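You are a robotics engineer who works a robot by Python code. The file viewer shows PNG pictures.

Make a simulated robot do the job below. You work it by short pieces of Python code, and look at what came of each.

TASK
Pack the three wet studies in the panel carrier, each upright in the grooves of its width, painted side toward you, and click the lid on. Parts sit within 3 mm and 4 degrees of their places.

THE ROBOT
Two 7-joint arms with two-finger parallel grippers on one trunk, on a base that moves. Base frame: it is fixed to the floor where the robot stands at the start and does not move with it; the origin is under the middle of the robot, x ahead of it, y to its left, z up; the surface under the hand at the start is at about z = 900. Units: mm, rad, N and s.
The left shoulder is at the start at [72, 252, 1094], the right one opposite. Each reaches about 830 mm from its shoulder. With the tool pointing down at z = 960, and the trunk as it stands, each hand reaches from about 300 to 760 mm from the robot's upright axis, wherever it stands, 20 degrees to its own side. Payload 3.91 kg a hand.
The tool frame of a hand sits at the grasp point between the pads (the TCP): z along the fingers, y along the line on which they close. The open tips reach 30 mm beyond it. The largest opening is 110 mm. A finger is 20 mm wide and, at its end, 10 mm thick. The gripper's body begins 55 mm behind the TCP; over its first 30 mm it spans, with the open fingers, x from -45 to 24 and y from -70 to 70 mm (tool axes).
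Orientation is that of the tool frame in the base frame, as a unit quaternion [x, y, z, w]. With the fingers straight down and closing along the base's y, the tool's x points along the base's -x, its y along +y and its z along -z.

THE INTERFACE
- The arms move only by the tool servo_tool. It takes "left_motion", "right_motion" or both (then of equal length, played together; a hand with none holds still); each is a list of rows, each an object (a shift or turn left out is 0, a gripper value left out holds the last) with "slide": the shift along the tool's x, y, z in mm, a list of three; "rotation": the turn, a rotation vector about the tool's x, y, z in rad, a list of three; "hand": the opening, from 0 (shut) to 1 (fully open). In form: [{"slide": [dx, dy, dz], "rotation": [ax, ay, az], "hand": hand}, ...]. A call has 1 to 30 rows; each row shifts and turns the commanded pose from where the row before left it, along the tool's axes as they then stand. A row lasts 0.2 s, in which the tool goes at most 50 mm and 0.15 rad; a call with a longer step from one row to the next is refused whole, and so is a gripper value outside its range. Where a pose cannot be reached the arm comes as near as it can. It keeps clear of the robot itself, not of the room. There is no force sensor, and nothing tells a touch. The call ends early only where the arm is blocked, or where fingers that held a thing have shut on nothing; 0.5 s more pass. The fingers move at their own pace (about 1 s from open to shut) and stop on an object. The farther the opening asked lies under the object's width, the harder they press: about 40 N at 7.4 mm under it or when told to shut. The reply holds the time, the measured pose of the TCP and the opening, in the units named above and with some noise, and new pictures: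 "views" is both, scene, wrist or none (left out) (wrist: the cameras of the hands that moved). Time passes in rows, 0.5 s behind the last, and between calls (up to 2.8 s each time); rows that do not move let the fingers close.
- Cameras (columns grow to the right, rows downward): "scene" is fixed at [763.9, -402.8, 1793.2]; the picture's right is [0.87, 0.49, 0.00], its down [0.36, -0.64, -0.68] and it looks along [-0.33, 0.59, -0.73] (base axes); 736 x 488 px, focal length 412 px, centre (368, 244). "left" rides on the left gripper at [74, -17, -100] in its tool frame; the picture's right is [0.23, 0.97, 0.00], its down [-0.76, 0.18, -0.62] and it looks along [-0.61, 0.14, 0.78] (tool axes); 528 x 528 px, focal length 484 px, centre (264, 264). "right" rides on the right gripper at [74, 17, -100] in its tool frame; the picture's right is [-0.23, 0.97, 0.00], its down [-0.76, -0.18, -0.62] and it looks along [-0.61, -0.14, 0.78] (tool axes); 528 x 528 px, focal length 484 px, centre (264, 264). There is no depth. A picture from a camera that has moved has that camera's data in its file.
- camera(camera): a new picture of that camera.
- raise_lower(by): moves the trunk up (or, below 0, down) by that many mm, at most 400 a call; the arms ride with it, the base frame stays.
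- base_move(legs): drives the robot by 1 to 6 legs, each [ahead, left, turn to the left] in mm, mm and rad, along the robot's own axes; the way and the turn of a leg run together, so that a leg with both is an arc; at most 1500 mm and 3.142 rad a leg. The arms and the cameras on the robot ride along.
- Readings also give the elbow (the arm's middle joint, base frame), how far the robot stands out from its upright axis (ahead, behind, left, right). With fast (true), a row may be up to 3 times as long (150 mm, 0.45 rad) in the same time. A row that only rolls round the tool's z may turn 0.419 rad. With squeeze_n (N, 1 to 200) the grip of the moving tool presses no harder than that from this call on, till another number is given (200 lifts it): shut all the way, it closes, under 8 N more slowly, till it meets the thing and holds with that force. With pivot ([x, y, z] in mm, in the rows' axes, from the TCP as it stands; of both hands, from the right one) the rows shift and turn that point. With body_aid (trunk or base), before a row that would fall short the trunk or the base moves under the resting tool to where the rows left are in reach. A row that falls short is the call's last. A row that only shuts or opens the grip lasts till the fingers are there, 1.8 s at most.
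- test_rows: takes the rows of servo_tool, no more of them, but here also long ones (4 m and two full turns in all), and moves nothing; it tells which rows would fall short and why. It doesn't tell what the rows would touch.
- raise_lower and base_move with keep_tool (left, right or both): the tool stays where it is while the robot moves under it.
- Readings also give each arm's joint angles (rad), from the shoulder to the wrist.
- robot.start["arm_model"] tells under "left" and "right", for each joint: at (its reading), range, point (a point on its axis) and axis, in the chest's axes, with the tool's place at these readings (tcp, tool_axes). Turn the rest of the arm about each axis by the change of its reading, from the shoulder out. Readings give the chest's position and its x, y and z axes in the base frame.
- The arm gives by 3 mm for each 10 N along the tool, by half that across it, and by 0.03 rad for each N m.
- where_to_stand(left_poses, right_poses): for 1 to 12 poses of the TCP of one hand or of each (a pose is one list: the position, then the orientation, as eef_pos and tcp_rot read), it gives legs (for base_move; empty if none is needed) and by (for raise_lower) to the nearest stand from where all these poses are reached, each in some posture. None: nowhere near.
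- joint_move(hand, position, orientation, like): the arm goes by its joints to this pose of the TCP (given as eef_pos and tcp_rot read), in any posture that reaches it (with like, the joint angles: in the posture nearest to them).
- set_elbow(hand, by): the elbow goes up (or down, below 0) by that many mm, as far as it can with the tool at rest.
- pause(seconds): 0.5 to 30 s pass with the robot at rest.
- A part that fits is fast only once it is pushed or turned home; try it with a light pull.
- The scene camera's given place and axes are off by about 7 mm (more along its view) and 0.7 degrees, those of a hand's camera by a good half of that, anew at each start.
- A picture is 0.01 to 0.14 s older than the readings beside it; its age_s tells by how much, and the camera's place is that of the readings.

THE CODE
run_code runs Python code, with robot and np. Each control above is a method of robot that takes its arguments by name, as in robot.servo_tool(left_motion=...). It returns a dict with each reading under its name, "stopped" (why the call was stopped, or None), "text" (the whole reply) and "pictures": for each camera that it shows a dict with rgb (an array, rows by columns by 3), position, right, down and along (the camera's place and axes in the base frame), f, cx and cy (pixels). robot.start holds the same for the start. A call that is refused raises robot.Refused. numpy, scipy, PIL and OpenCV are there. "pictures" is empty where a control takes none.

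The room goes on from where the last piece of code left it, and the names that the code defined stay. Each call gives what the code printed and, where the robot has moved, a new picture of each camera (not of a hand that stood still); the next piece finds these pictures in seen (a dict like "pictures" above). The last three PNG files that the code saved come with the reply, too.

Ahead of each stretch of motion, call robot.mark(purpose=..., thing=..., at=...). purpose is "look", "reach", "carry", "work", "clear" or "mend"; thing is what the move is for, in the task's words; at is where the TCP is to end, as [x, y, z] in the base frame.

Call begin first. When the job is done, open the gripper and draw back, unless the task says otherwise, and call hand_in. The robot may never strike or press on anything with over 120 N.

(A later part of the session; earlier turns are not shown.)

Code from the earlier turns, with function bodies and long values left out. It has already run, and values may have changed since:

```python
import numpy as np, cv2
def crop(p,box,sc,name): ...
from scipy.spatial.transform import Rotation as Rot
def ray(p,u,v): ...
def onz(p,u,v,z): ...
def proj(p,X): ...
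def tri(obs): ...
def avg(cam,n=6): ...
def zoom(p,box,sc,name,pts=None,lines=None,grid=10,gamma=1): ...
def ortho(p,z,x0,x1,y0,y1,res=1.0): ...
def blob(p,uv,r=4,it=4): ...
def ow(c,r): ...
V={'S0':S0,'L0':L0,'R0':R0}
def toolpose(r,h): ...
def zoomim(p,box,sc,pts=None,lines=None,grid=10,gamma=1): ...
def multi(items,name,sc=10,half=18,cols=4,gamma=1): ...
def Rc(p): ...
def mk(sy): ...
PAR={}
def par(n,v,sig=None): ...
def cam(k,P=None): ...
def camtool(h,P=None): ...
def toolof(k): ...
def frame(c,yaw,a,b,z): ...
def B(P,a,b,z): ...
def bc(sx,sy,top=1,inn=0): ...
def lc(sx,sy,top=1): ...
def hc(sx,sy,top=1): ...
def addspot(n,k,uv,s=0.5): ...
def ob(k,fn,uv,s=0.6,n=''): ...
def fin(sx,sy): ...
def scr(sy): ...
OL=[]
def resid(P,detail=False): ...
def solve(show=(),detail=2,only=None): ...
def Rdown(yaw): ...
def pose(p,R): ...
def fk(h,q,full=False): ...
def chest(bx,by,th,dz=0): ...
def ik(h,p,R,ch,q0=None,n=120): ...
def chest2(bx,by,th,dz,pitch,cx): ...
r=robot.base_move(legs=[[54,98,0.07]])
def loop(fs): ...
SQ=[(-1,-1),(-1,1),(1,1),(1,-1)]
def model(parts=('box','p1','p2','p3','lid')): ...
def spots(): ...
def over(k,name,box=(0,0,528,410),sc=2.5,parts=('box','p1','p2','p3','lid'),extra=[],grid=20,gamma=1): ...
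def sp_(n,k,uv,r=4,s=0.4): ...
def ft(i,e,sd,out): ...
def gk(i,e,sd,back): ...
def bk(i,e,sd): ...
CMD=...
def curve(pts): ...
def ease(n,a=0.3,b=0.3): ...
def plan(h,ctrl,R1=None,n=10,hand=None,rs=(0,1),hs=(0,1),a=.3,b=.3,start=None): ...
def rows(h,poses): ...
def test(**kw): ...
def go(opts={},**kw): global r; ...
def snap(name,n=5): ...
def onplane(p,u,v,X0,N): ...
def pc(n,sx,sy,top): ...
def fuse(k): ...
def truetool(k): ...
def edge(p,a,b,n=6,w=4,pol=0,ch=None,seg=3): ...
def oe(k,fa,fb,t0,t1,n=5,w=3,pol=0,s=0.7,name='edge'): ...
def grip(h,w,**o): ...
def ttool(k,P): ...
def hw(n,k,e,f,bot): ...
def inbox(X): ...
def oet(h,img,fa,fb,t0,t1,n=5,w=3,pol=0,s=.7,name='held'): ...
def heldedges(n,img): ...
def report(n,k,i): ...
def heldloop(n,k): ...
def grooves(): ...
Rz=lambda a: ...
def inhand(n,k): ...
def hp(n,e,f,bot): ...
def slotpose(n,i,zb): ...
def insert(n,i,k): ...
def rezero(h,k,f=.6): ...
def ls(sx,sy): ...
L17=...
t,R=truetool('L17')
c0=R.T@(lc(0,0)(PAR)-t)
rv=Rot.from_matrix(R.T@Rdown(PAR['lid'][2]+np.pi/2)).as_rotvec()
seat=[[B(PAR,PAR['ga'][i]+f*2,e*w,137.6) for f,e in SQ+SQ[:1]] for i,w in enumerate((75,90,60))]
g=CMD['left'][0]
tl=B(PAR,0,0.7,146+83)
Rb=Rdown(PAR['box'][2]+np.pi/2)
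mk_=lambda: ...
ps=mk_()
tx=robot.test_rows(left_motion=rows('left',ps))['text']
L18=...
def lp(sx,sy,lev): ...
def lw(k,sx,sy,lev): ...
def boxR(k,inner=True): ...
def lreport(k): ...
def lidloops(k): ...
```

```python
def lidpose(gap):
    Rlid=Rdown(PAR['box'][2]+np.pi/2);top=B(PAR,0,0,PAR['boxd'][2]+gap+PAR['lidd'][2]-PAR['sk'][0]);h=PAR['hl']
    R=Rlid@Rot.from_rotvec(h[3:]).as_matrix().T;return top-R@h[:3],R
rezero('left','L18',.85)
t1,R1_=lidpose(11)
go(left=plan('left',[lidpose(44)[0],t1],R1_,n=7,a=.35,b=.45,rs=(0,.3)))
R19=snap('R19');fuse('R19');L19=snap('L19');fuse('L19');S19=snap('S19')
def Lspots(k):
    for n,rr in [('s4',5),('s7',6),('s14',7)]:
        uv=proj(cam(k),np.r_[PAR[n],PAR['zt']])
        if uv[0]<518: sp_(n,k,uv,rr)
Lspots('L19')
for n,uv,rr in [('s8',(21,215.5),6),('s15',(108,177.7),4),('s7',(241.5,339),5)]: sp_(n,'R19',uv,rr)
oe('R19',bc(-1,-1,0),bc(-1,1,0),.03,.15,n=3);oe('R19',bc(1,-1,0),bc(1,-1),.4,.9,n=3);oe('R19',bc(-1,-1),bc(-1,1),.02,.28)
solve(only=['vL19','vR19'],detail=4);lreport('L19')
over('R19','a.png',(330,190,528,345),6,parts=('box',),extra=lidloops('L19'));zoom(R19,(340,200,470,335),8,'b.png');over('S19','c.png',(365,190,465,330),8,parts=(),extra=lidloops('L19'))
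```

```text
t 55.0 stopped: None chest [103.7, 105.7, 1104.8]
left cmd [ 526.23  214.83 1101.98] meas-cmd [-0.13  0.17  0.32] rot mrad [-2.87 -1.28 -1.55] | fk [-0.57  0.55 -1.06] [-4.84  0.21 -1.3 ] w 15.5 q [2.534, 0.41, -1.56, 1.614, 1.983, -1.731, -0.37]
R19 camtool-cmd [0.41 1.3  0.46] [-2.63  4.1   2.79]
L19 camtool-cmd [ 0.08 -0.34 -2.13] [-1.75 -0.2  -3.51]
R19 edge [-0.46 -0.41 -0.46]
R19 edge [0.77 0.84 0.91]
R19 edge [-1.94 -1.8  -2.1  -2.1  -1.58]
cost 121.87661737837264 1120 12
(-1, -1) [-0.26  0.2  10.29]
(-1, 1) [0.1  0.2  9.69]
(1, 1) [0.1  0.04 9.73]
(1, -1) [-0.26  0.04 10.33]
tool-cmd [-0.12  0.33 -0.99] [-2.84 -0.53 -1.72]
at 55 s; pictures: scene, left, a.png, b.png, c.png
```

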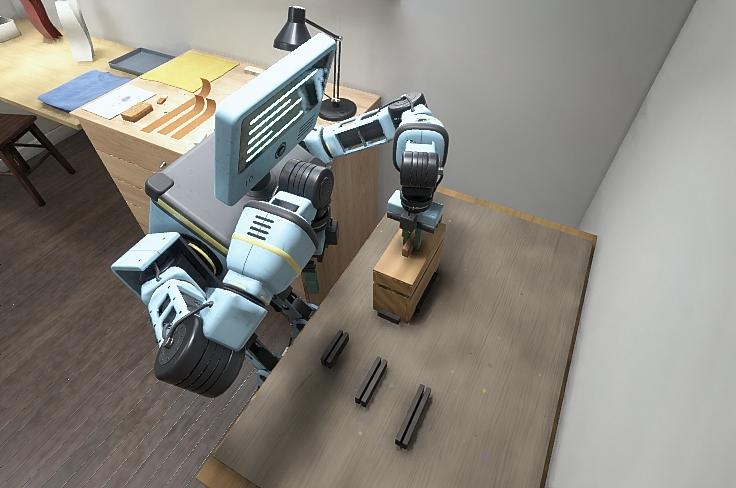

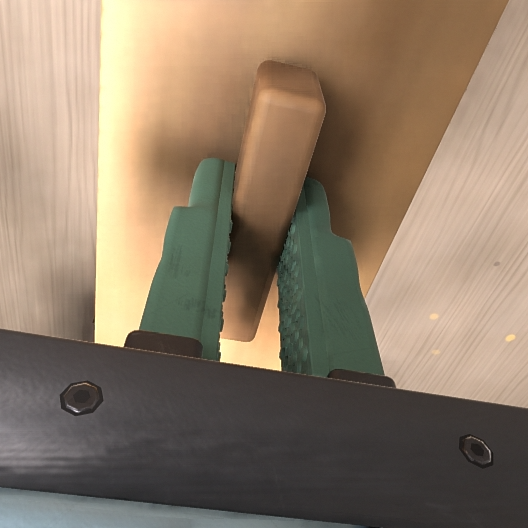

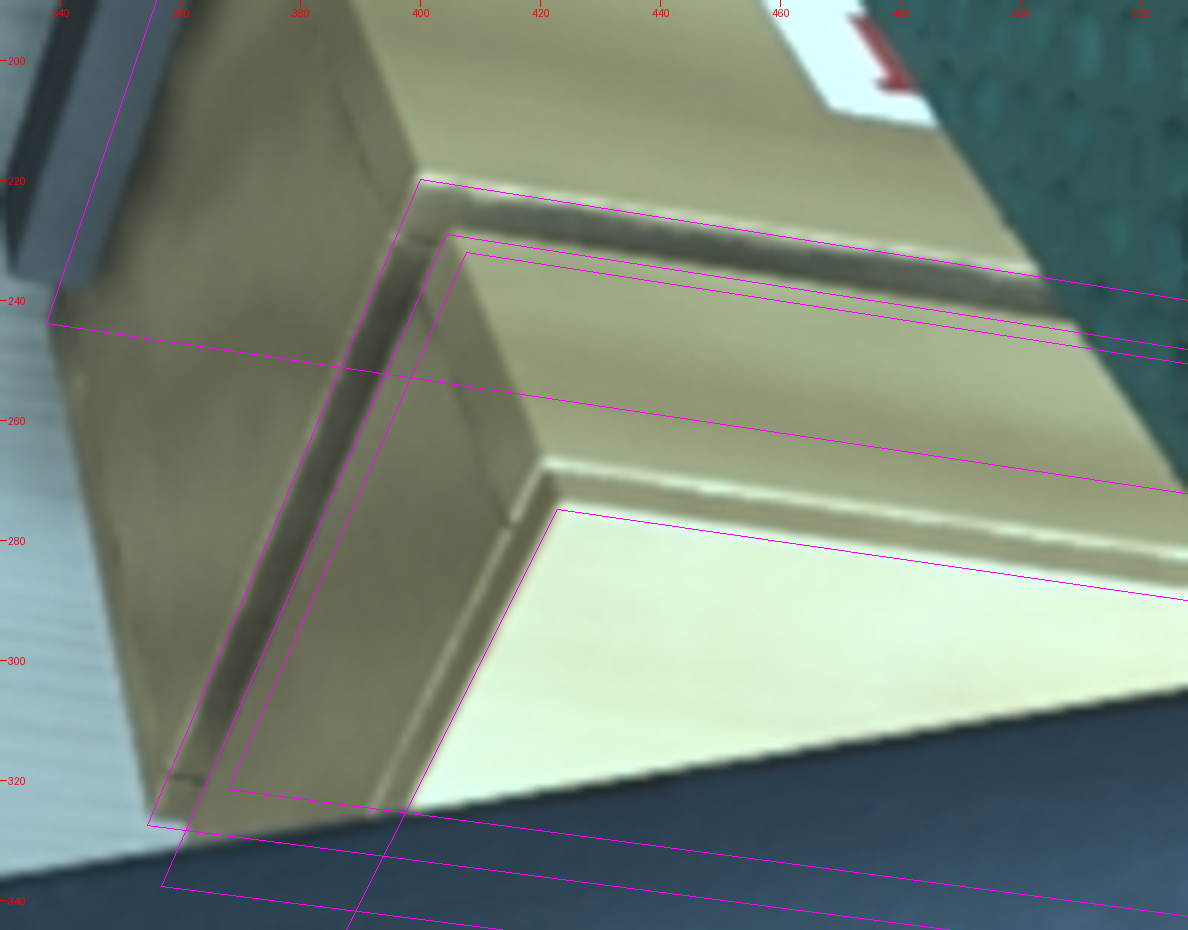

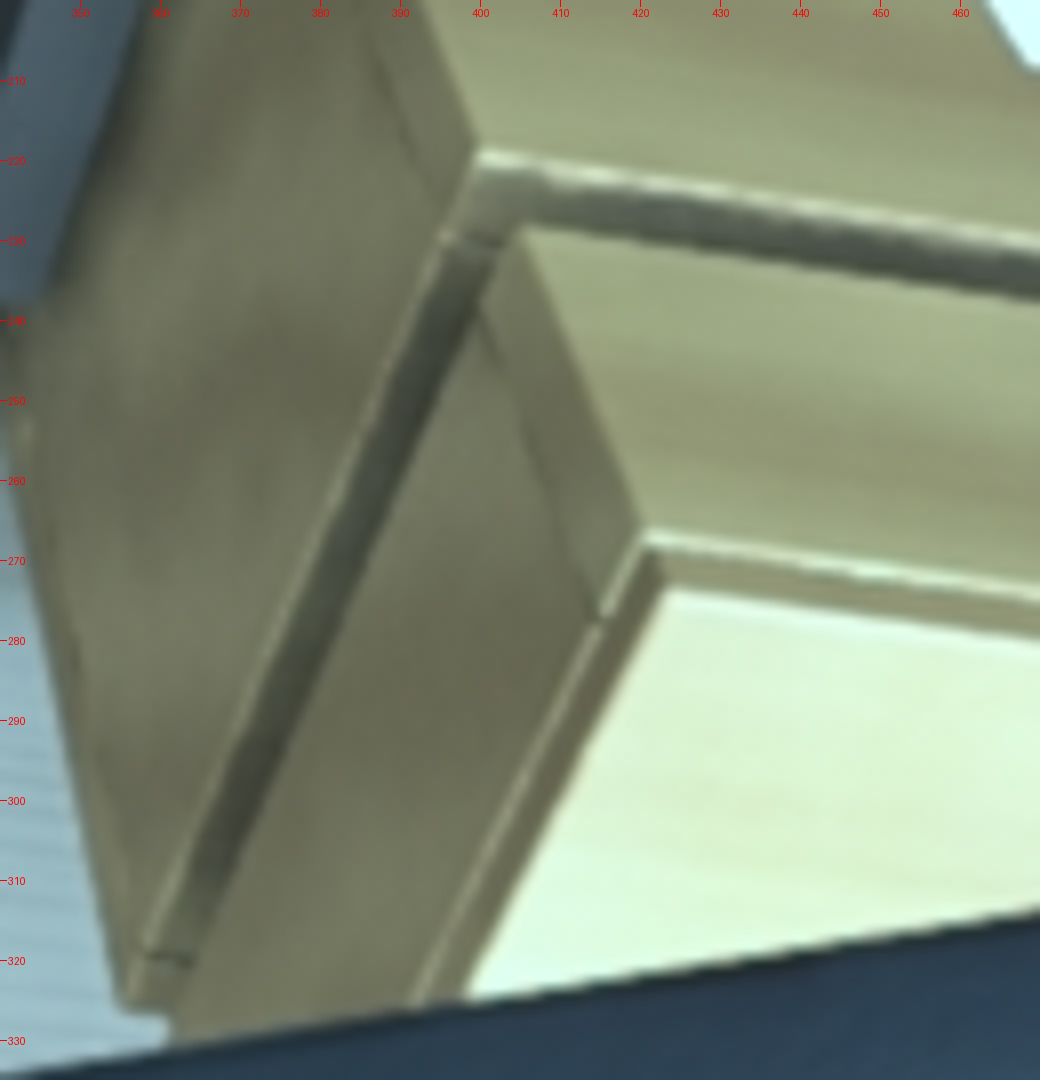

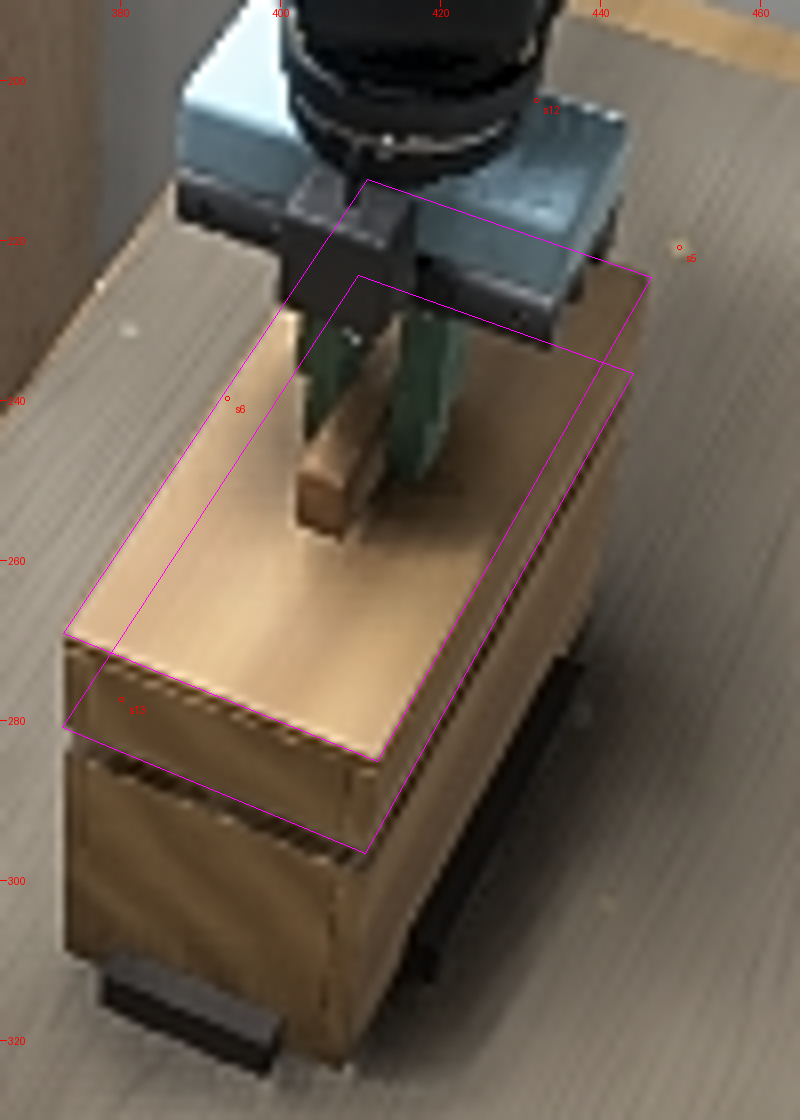

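```python
OL.pop()
g,Rr=CMD['left'];G19=g.copy()
robot.mark(purpose='work',thing='lid (press home until it clicks)',at=[g[0],g[1],g[2]-10])
go(left=[(g+[0.2,-0.2,-z],Rr,0.0) for z in (1.5,4,7,10,13,16,18.5,20.5,20.5)])
print(r['text'])
R20=snap('R20');fuse('R20');L20=snap('L20');fuse('L20');S20=snap('S20')
Lspots('L20');solve(only=['vL20'],detail=4);lreport('L20')
zoom(R20,(340,200,470,335),8,'b.png');zoom(S20,(365,190,465,330),8,'c.png')
```

```text
t 56.9 stopped: None chest [103.7, 104.6, 1104.1]
left cmd [ 526.43  214.63 1081.48] meas-cmd [ 1.17 -0.63 10.12] rot mrad [-2.87 -1.28  1.28] | fk [ 0.79 -0.25 10.11] [-2.09 -2.37  1.81] w 15.5 q [2.531, 0.412, -1.581, 1.625, 1.976, -1.709, -0.368]
t: 56.9
left_eef_pos: [527.6, 214.0, 1091.6]
left_tcp_rot: [0.696, 0.718, 0.001, 0.001]
left_width: 15.5
left_joint angles: [2.531, 0.412, -1.581, 1.625, 1.976, -1.709, -0.368]
left_elbow: [384.8, 481.7, 1227.9]
right_eef_pos: [410.1, 11.0, 1165.2]
right_tcp_rot: [-0.217, 0.976, -0.001, -0.001]
right_width: 110.2
right_joint angles: [2.567, 0.541, -1.246, 1.953, -0.949, 1.902, -1.923]
right_elbow: [413.1, -277.2, 1238.5]
left joints allow a turn about the tool's z of: [2.618, -3.491]
trunk travel left (down, up): [-359.0, 156.0]
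robot x, y, heading: [48.9, 98.3, 0.069]
stands out: [540.0, 305.0, 420.0, 469.0]
chest position: [103.7, 104.6, 1104.1]
chest axes: [[0.8631, 0.0589, -0.5016], [-0.0682, 0.9977, -0.0002], [0.5004, 0.0344, 0.8651]]
R20 camtool-cmd [-0.79  2.25  0.91] [-1.59  2.18  2.08]
L20 camtool-cmd [0.77 0.04 9.37] [ 0.4  -2.79 -0.3 ]
cost 120.56921116115956 1133 6
(-1, -1) [ 0.85 -0.96  0.6 ]
(-1, 1) [ 0.79 -0.96  0.16]
(1, 1) [ 0.79 -0.93  0.33]
(1, -1) [ 0.85 -0.93  0.77]
tool-cmd [ 0.51 -0.56  9.96] [-2.01 -1.85  0.3 ]
at 57 s; pictures: scene, left, b.png, c.png
```

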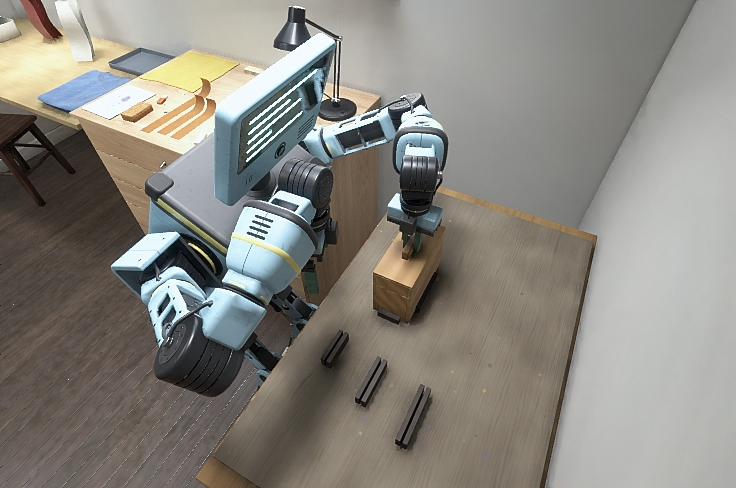

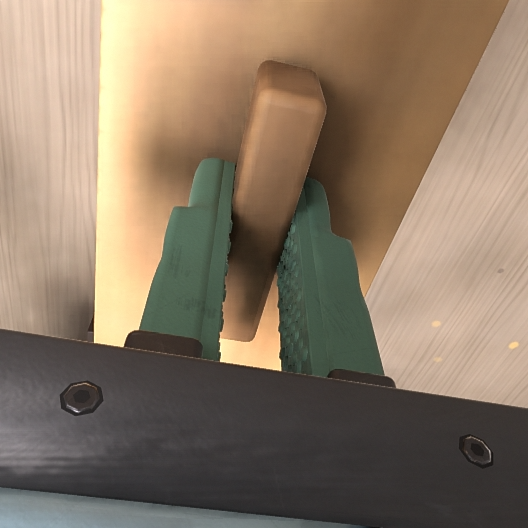

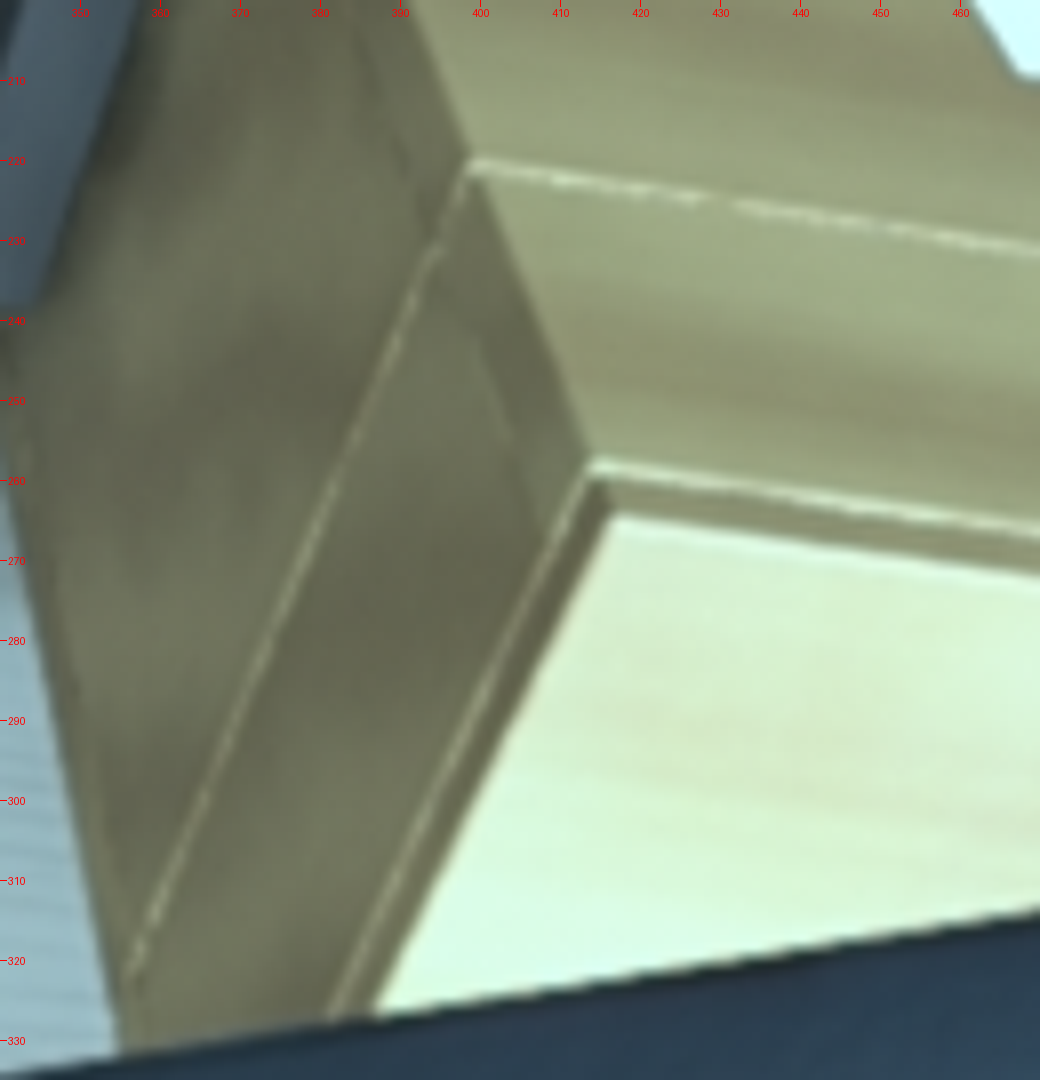

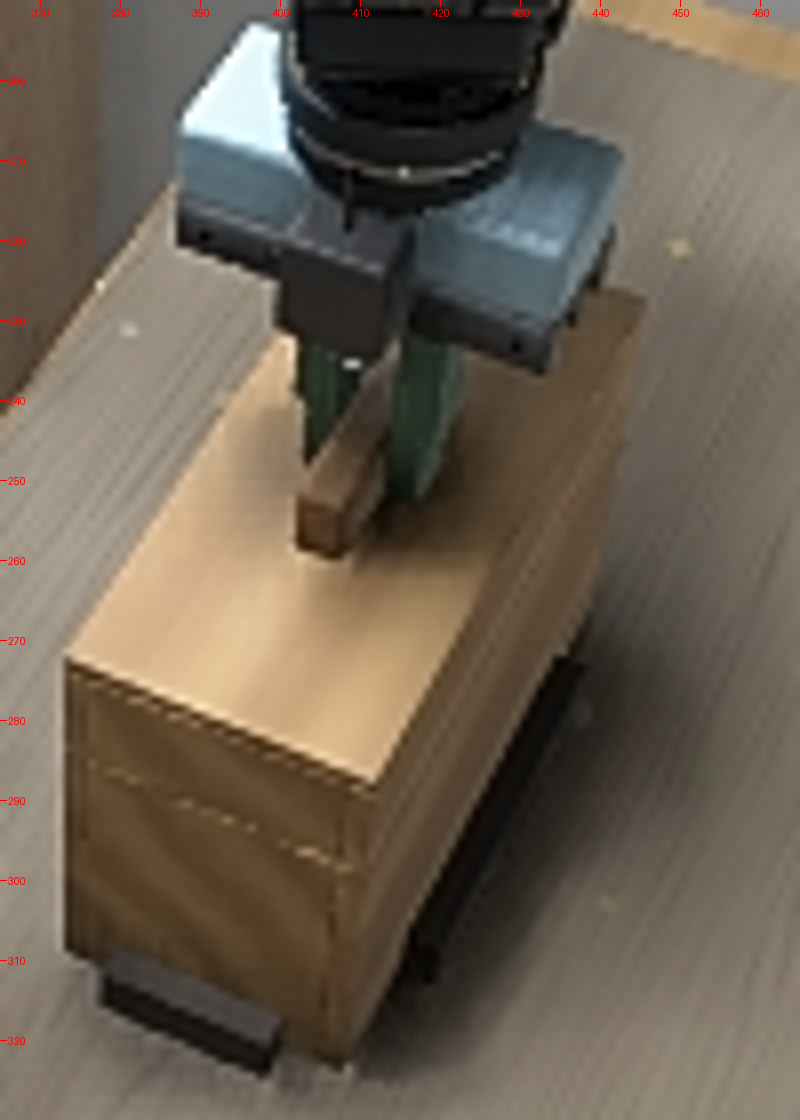

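```python
def uplimit():
    ok=lambda d:robot.test_rows(left_motion=[{'slide':[0,0,-float(d)]}])['text'].startswith('every')
    lo,hi=0,512
    for i in range(11):
        m=(lo+hi)/2
        if ok(m): lo=m
        else: hi=m
    return lo,robot.test_rows(left_motion=[{'slide':[0,0,-600.]}])['text']
u0=uplimit();print(u0)
g,Rr=CMD['left']
robot.mark(purpose='work',thing='lid (light pull to check the click)',at=[g[0],g[1],1092])
go(left=[(g+[0,0,3],Rr,0.0)])
u1=uplimit();print(u1)
R21=snap('R21');zoom(R21,(340,200,470,335),8,'b.png')
```

```text
(228.5, 'left hand would fall short: row 1 (row 1: joint 1, 6 at its end (1 is at the shoulder); short by 376.0 mm and 0.0 rad; no clear posture reaches the last pose from here; with body_aid the robot looks for a place from which the rows are in reach)')
t 57.3 stopped: None chest [104.2, 104.3, 1103.9]
left cmd [ 526.43  214.63 1084.48] meas-cmd [ 1.17 -0.63  7.12] rot mrad [-2.87 -1.28  1.28] | fk [ 0.6  -0.34  6.78] [-2.69 -1.22  0.16] w 15.5 q [2.531, 0.414, -1.58, 1.628, 1.977, -1.709, -0.368]
(225.5, 'left hand would fall short: row 1 (row 1: joint 1, 6 at its end (1 is at the shoulder); short by 377.0 mm and 0.017 rad; no clear posture reaches the last pose from here; with body_aid the robot looks for a place from which the rows are in reach)')
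R21 camtool-cmd [-0.33  1.86  0.68] [-1.31  2.65  1.77]
at 57 s; pictures: scene, b.png
```

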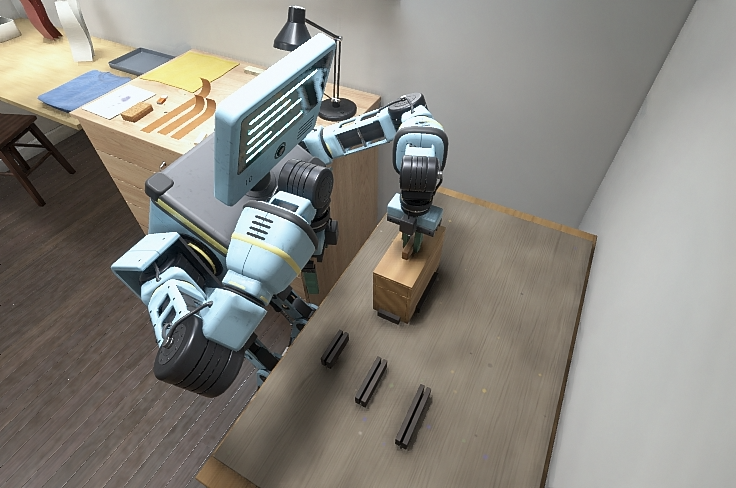

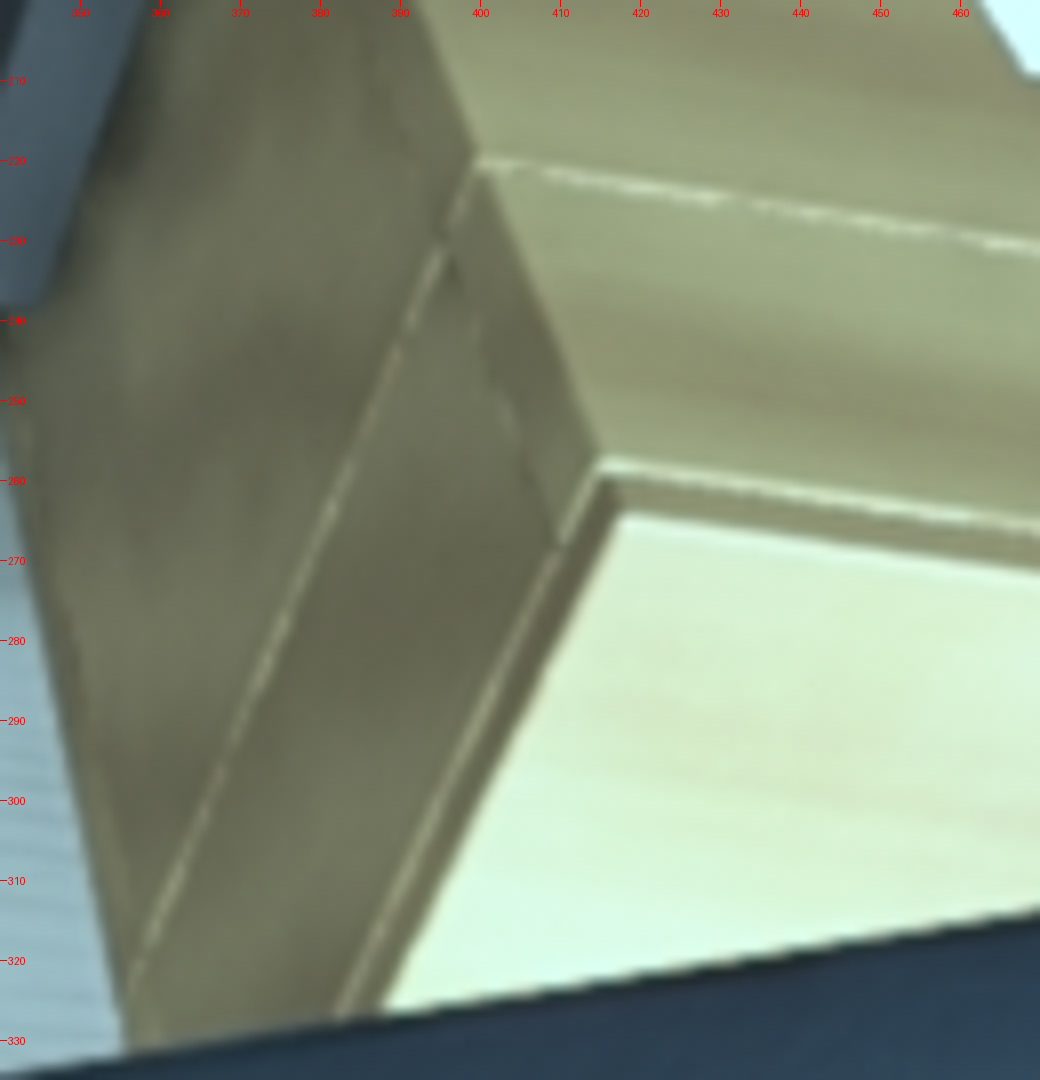

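```python
g,Rr=CMD['left']
go(left=[(g+[0,0,z],Rr,0.0) for z in (4,7.5,9.7,10.9,10.9)])
R22=snap('R22');fuse('R22');L22=snap('L22');fuse('L22');S22=snap('S22')
Lspots('L22');solve(only=['vL22'],detail=4);lreport('L22');print(uplimit()[0])
zoom(R22,(340,200,470,335),8,'b.png');zoom(S22,(365,190,465,330),8,'c.png')
```

```text
t 58.4 stopped: None chest [104.0, 103.8, 1104.4]
left cmd [ 526.43  214.63 1095.38] meas-cmd [ 1.37 -0.13 -3.48] rot mrad [-2.91  1.55 -4.37] | fk [ 0.02 -1.14 -2.12] [-1.66 -0.09 -3.22] w 15.5 q [2.531, 0.412, -1.574, 1.625, 1.977, -1.716, -0.37]
R22 camtool-cmd [-0.03  2.28  0.58] [-3.58  3.57  2.44]
L22 camtool-cmd [ 1.1  -0.22 -3.77] [-0.68  3.27 -2.63]
cost 121.5379032319236 1157 6
(-1, -1) [ 0.78 -0.31  1.38]
(-1, 1) [ 1.34 -0.31  1.13]
(1, 1) [ 1.34 -0.57  0.99]
(1, -1) [ 0.78 -0.57  1.24]
tool-cmd [ 0.98 -0.12 -3.22] [-1.22  1.43 -2.68]
214.75
at 58 s; pictures: scene, b.png, c.png
```

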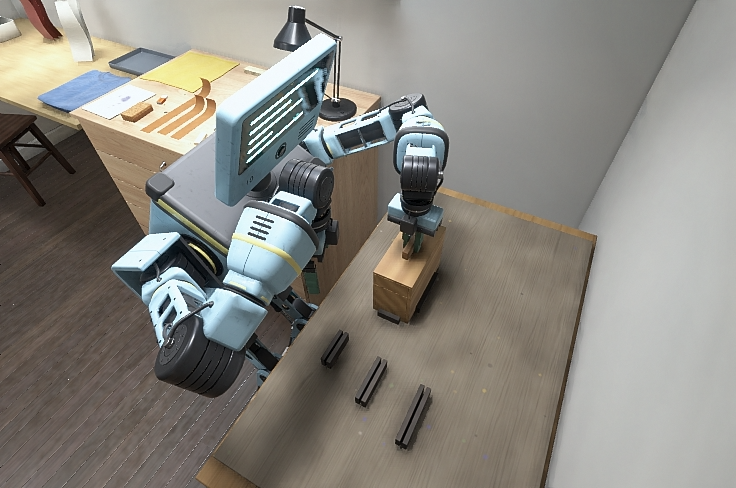

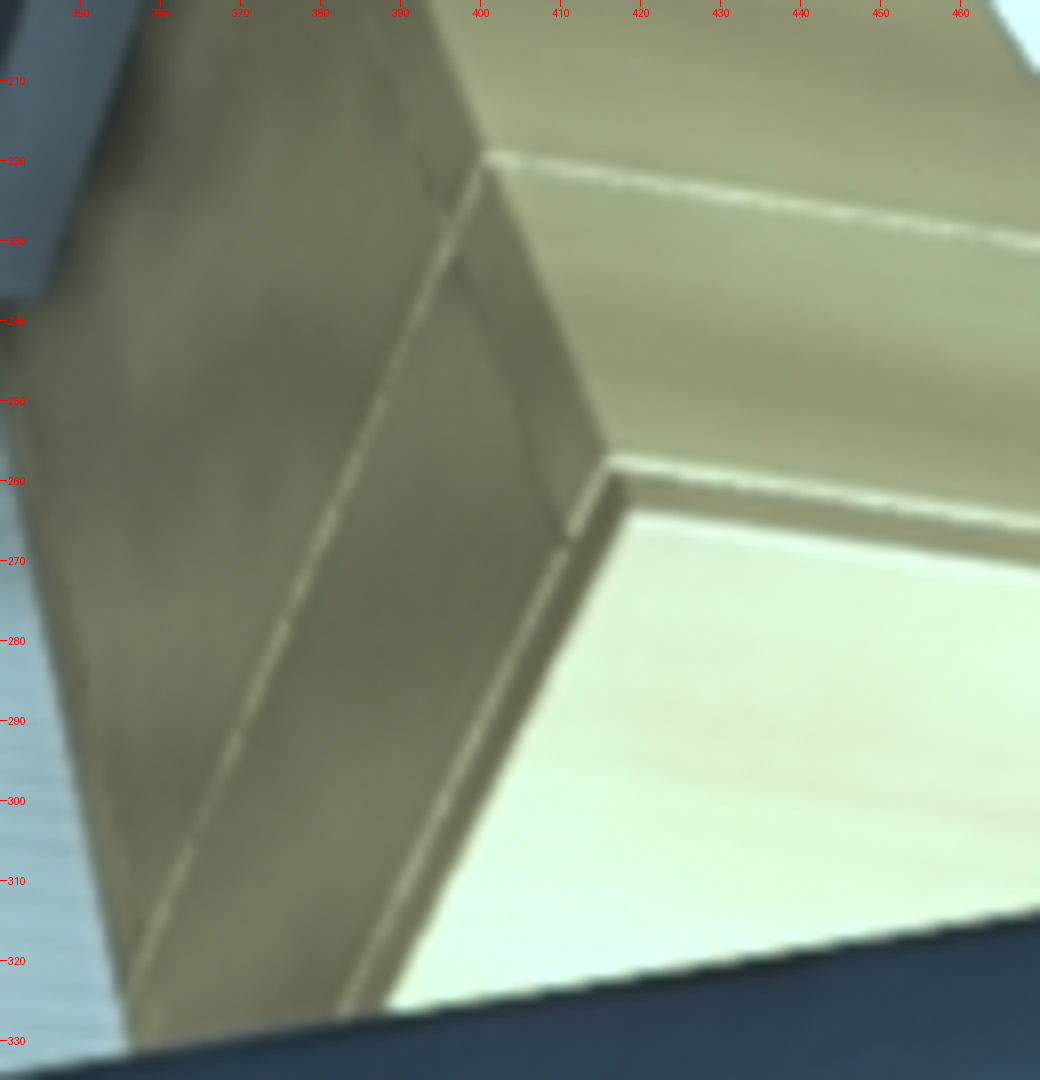

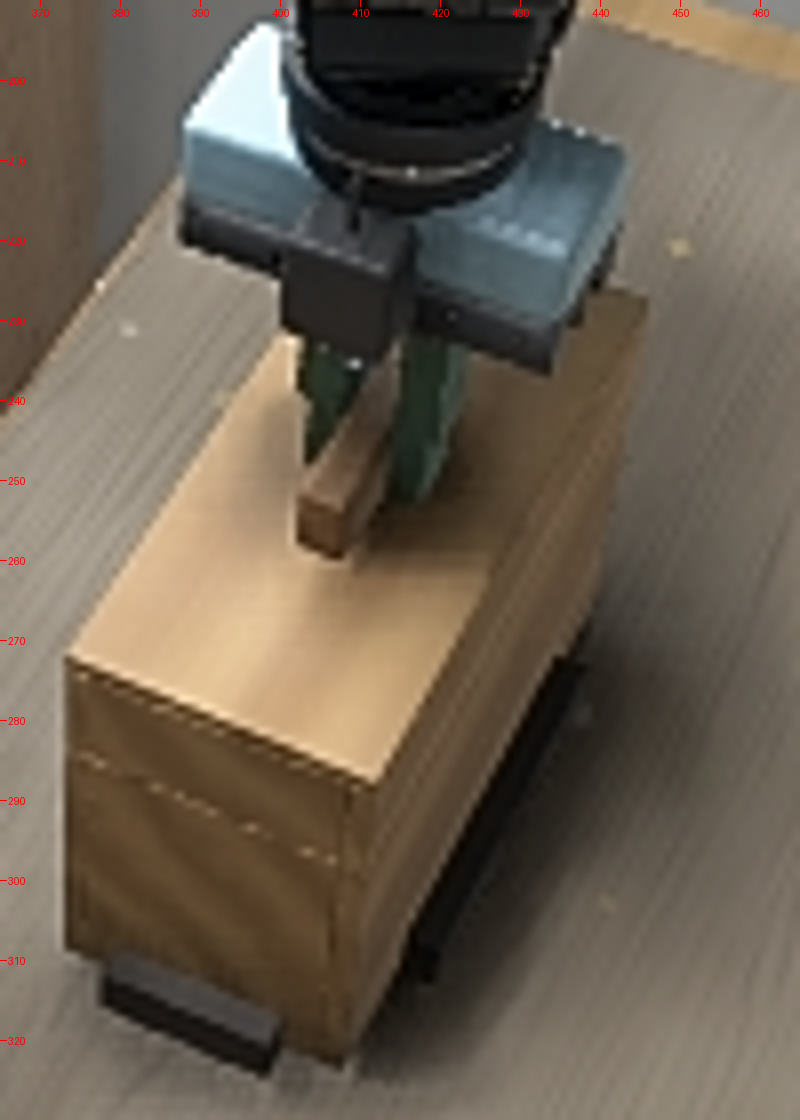

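```python
g,Rr=CMD['left'];g0=g+[0,0,-3.8];end=np.array([490,330,1190.])
robot.mark(purpose='clear',thing='lid',at=end.tolist())
ps=[(g0,Rr,0.0),(g0,Rr,0.45)]+plan('left',[g0+[0,0,45],g0+[0,0,85],end],n=9,hand=1.0,start=(g0,Rr,0.45),hs=(0,.8))
tx=robot.test_rows(left_motion=rows('left',ps))['text'];print(tx)
if tx.startswith('every'):
    go(left=ps)
    R23=snap('R23');fuse('R23');L23=snap('L23');fuse('L23');S23=snap('S23')
    top=[[B(PAR,a*PAR['boxd'][0],b*PAR['boxd'][1],PAR['boxd'][2]+PAR['lidd'][2]-PAR['sk'][0]) for a,b in SQ+SQ[:1]]]
    over('L23','a.png',parts=(),extra=top,sc=2);zoom(R23,(320,135,528,345),5,'b.png');over('S23','c.png',(365,200,465,330),8,parts=(),extra=top)
```

```text
every row is in reach
t 61.5 stopped: None chest [104.0, 104.7, 1105.9]
left cmd [ 490.  330. 1190.] meas-cmd [-0.3 -0.1 -1.9] rot mrad [-5.65 -4.14 -2.99] | fk [-0.28 -0.24 -1.29] [-7.49 -1.44 -5.65] w 110.0 q [2.677, 0.674, -1.492, 1.651, 2.089, -1.946, -0.517]
R23 camtool-cmd [0.32 1.56 0.93] [-1.87  3.27  1.17]
L23 camtool-cmd [-0.15 -0.07 -3.1 ] [-6.3  -0.88 -3.86]
at 61 s; pictures: scene, left, a.png, b.png, c.png
```

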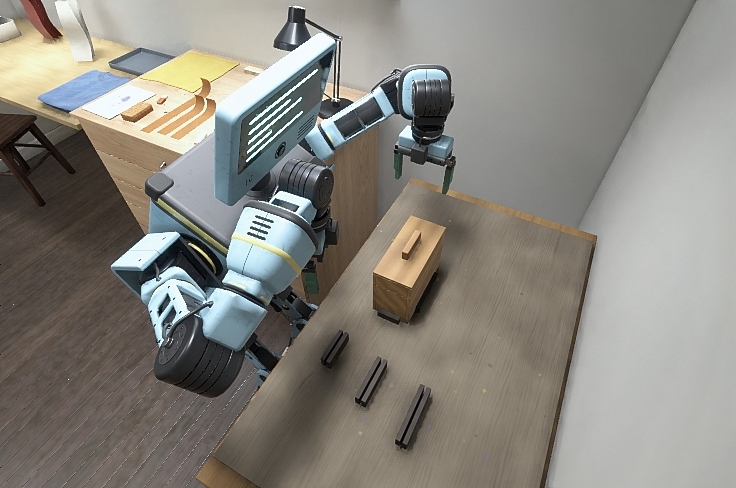

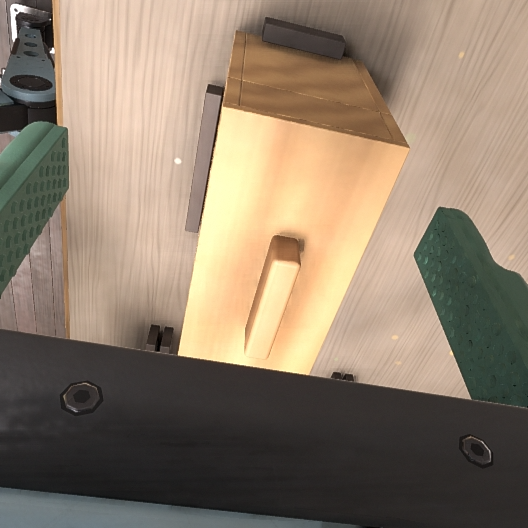

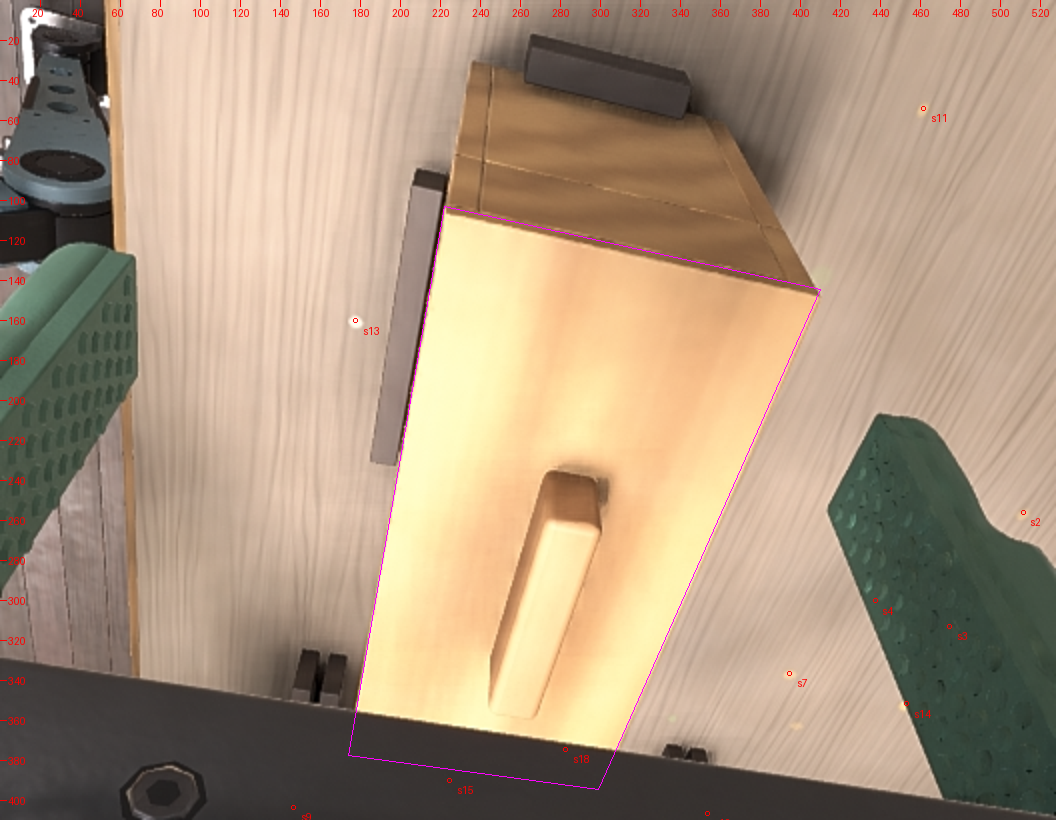

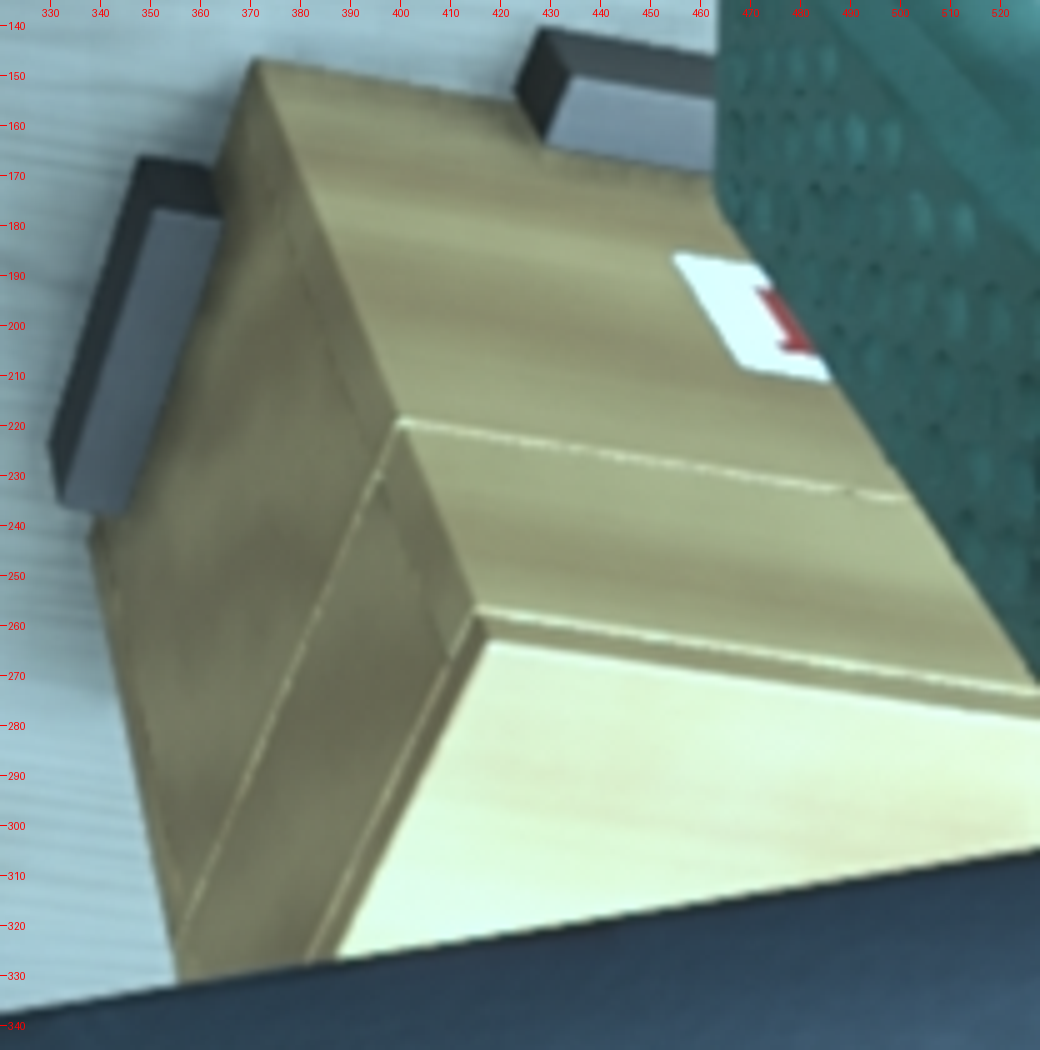

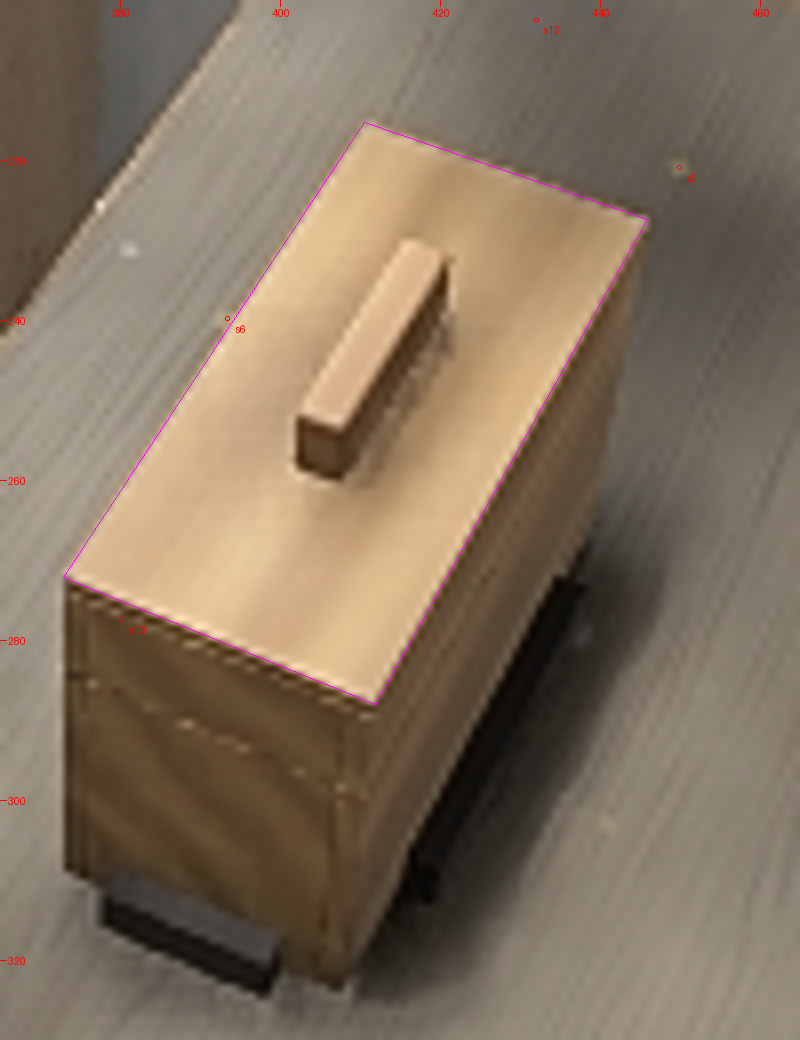

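Request:
hand_in()

```text
Handed in.
```

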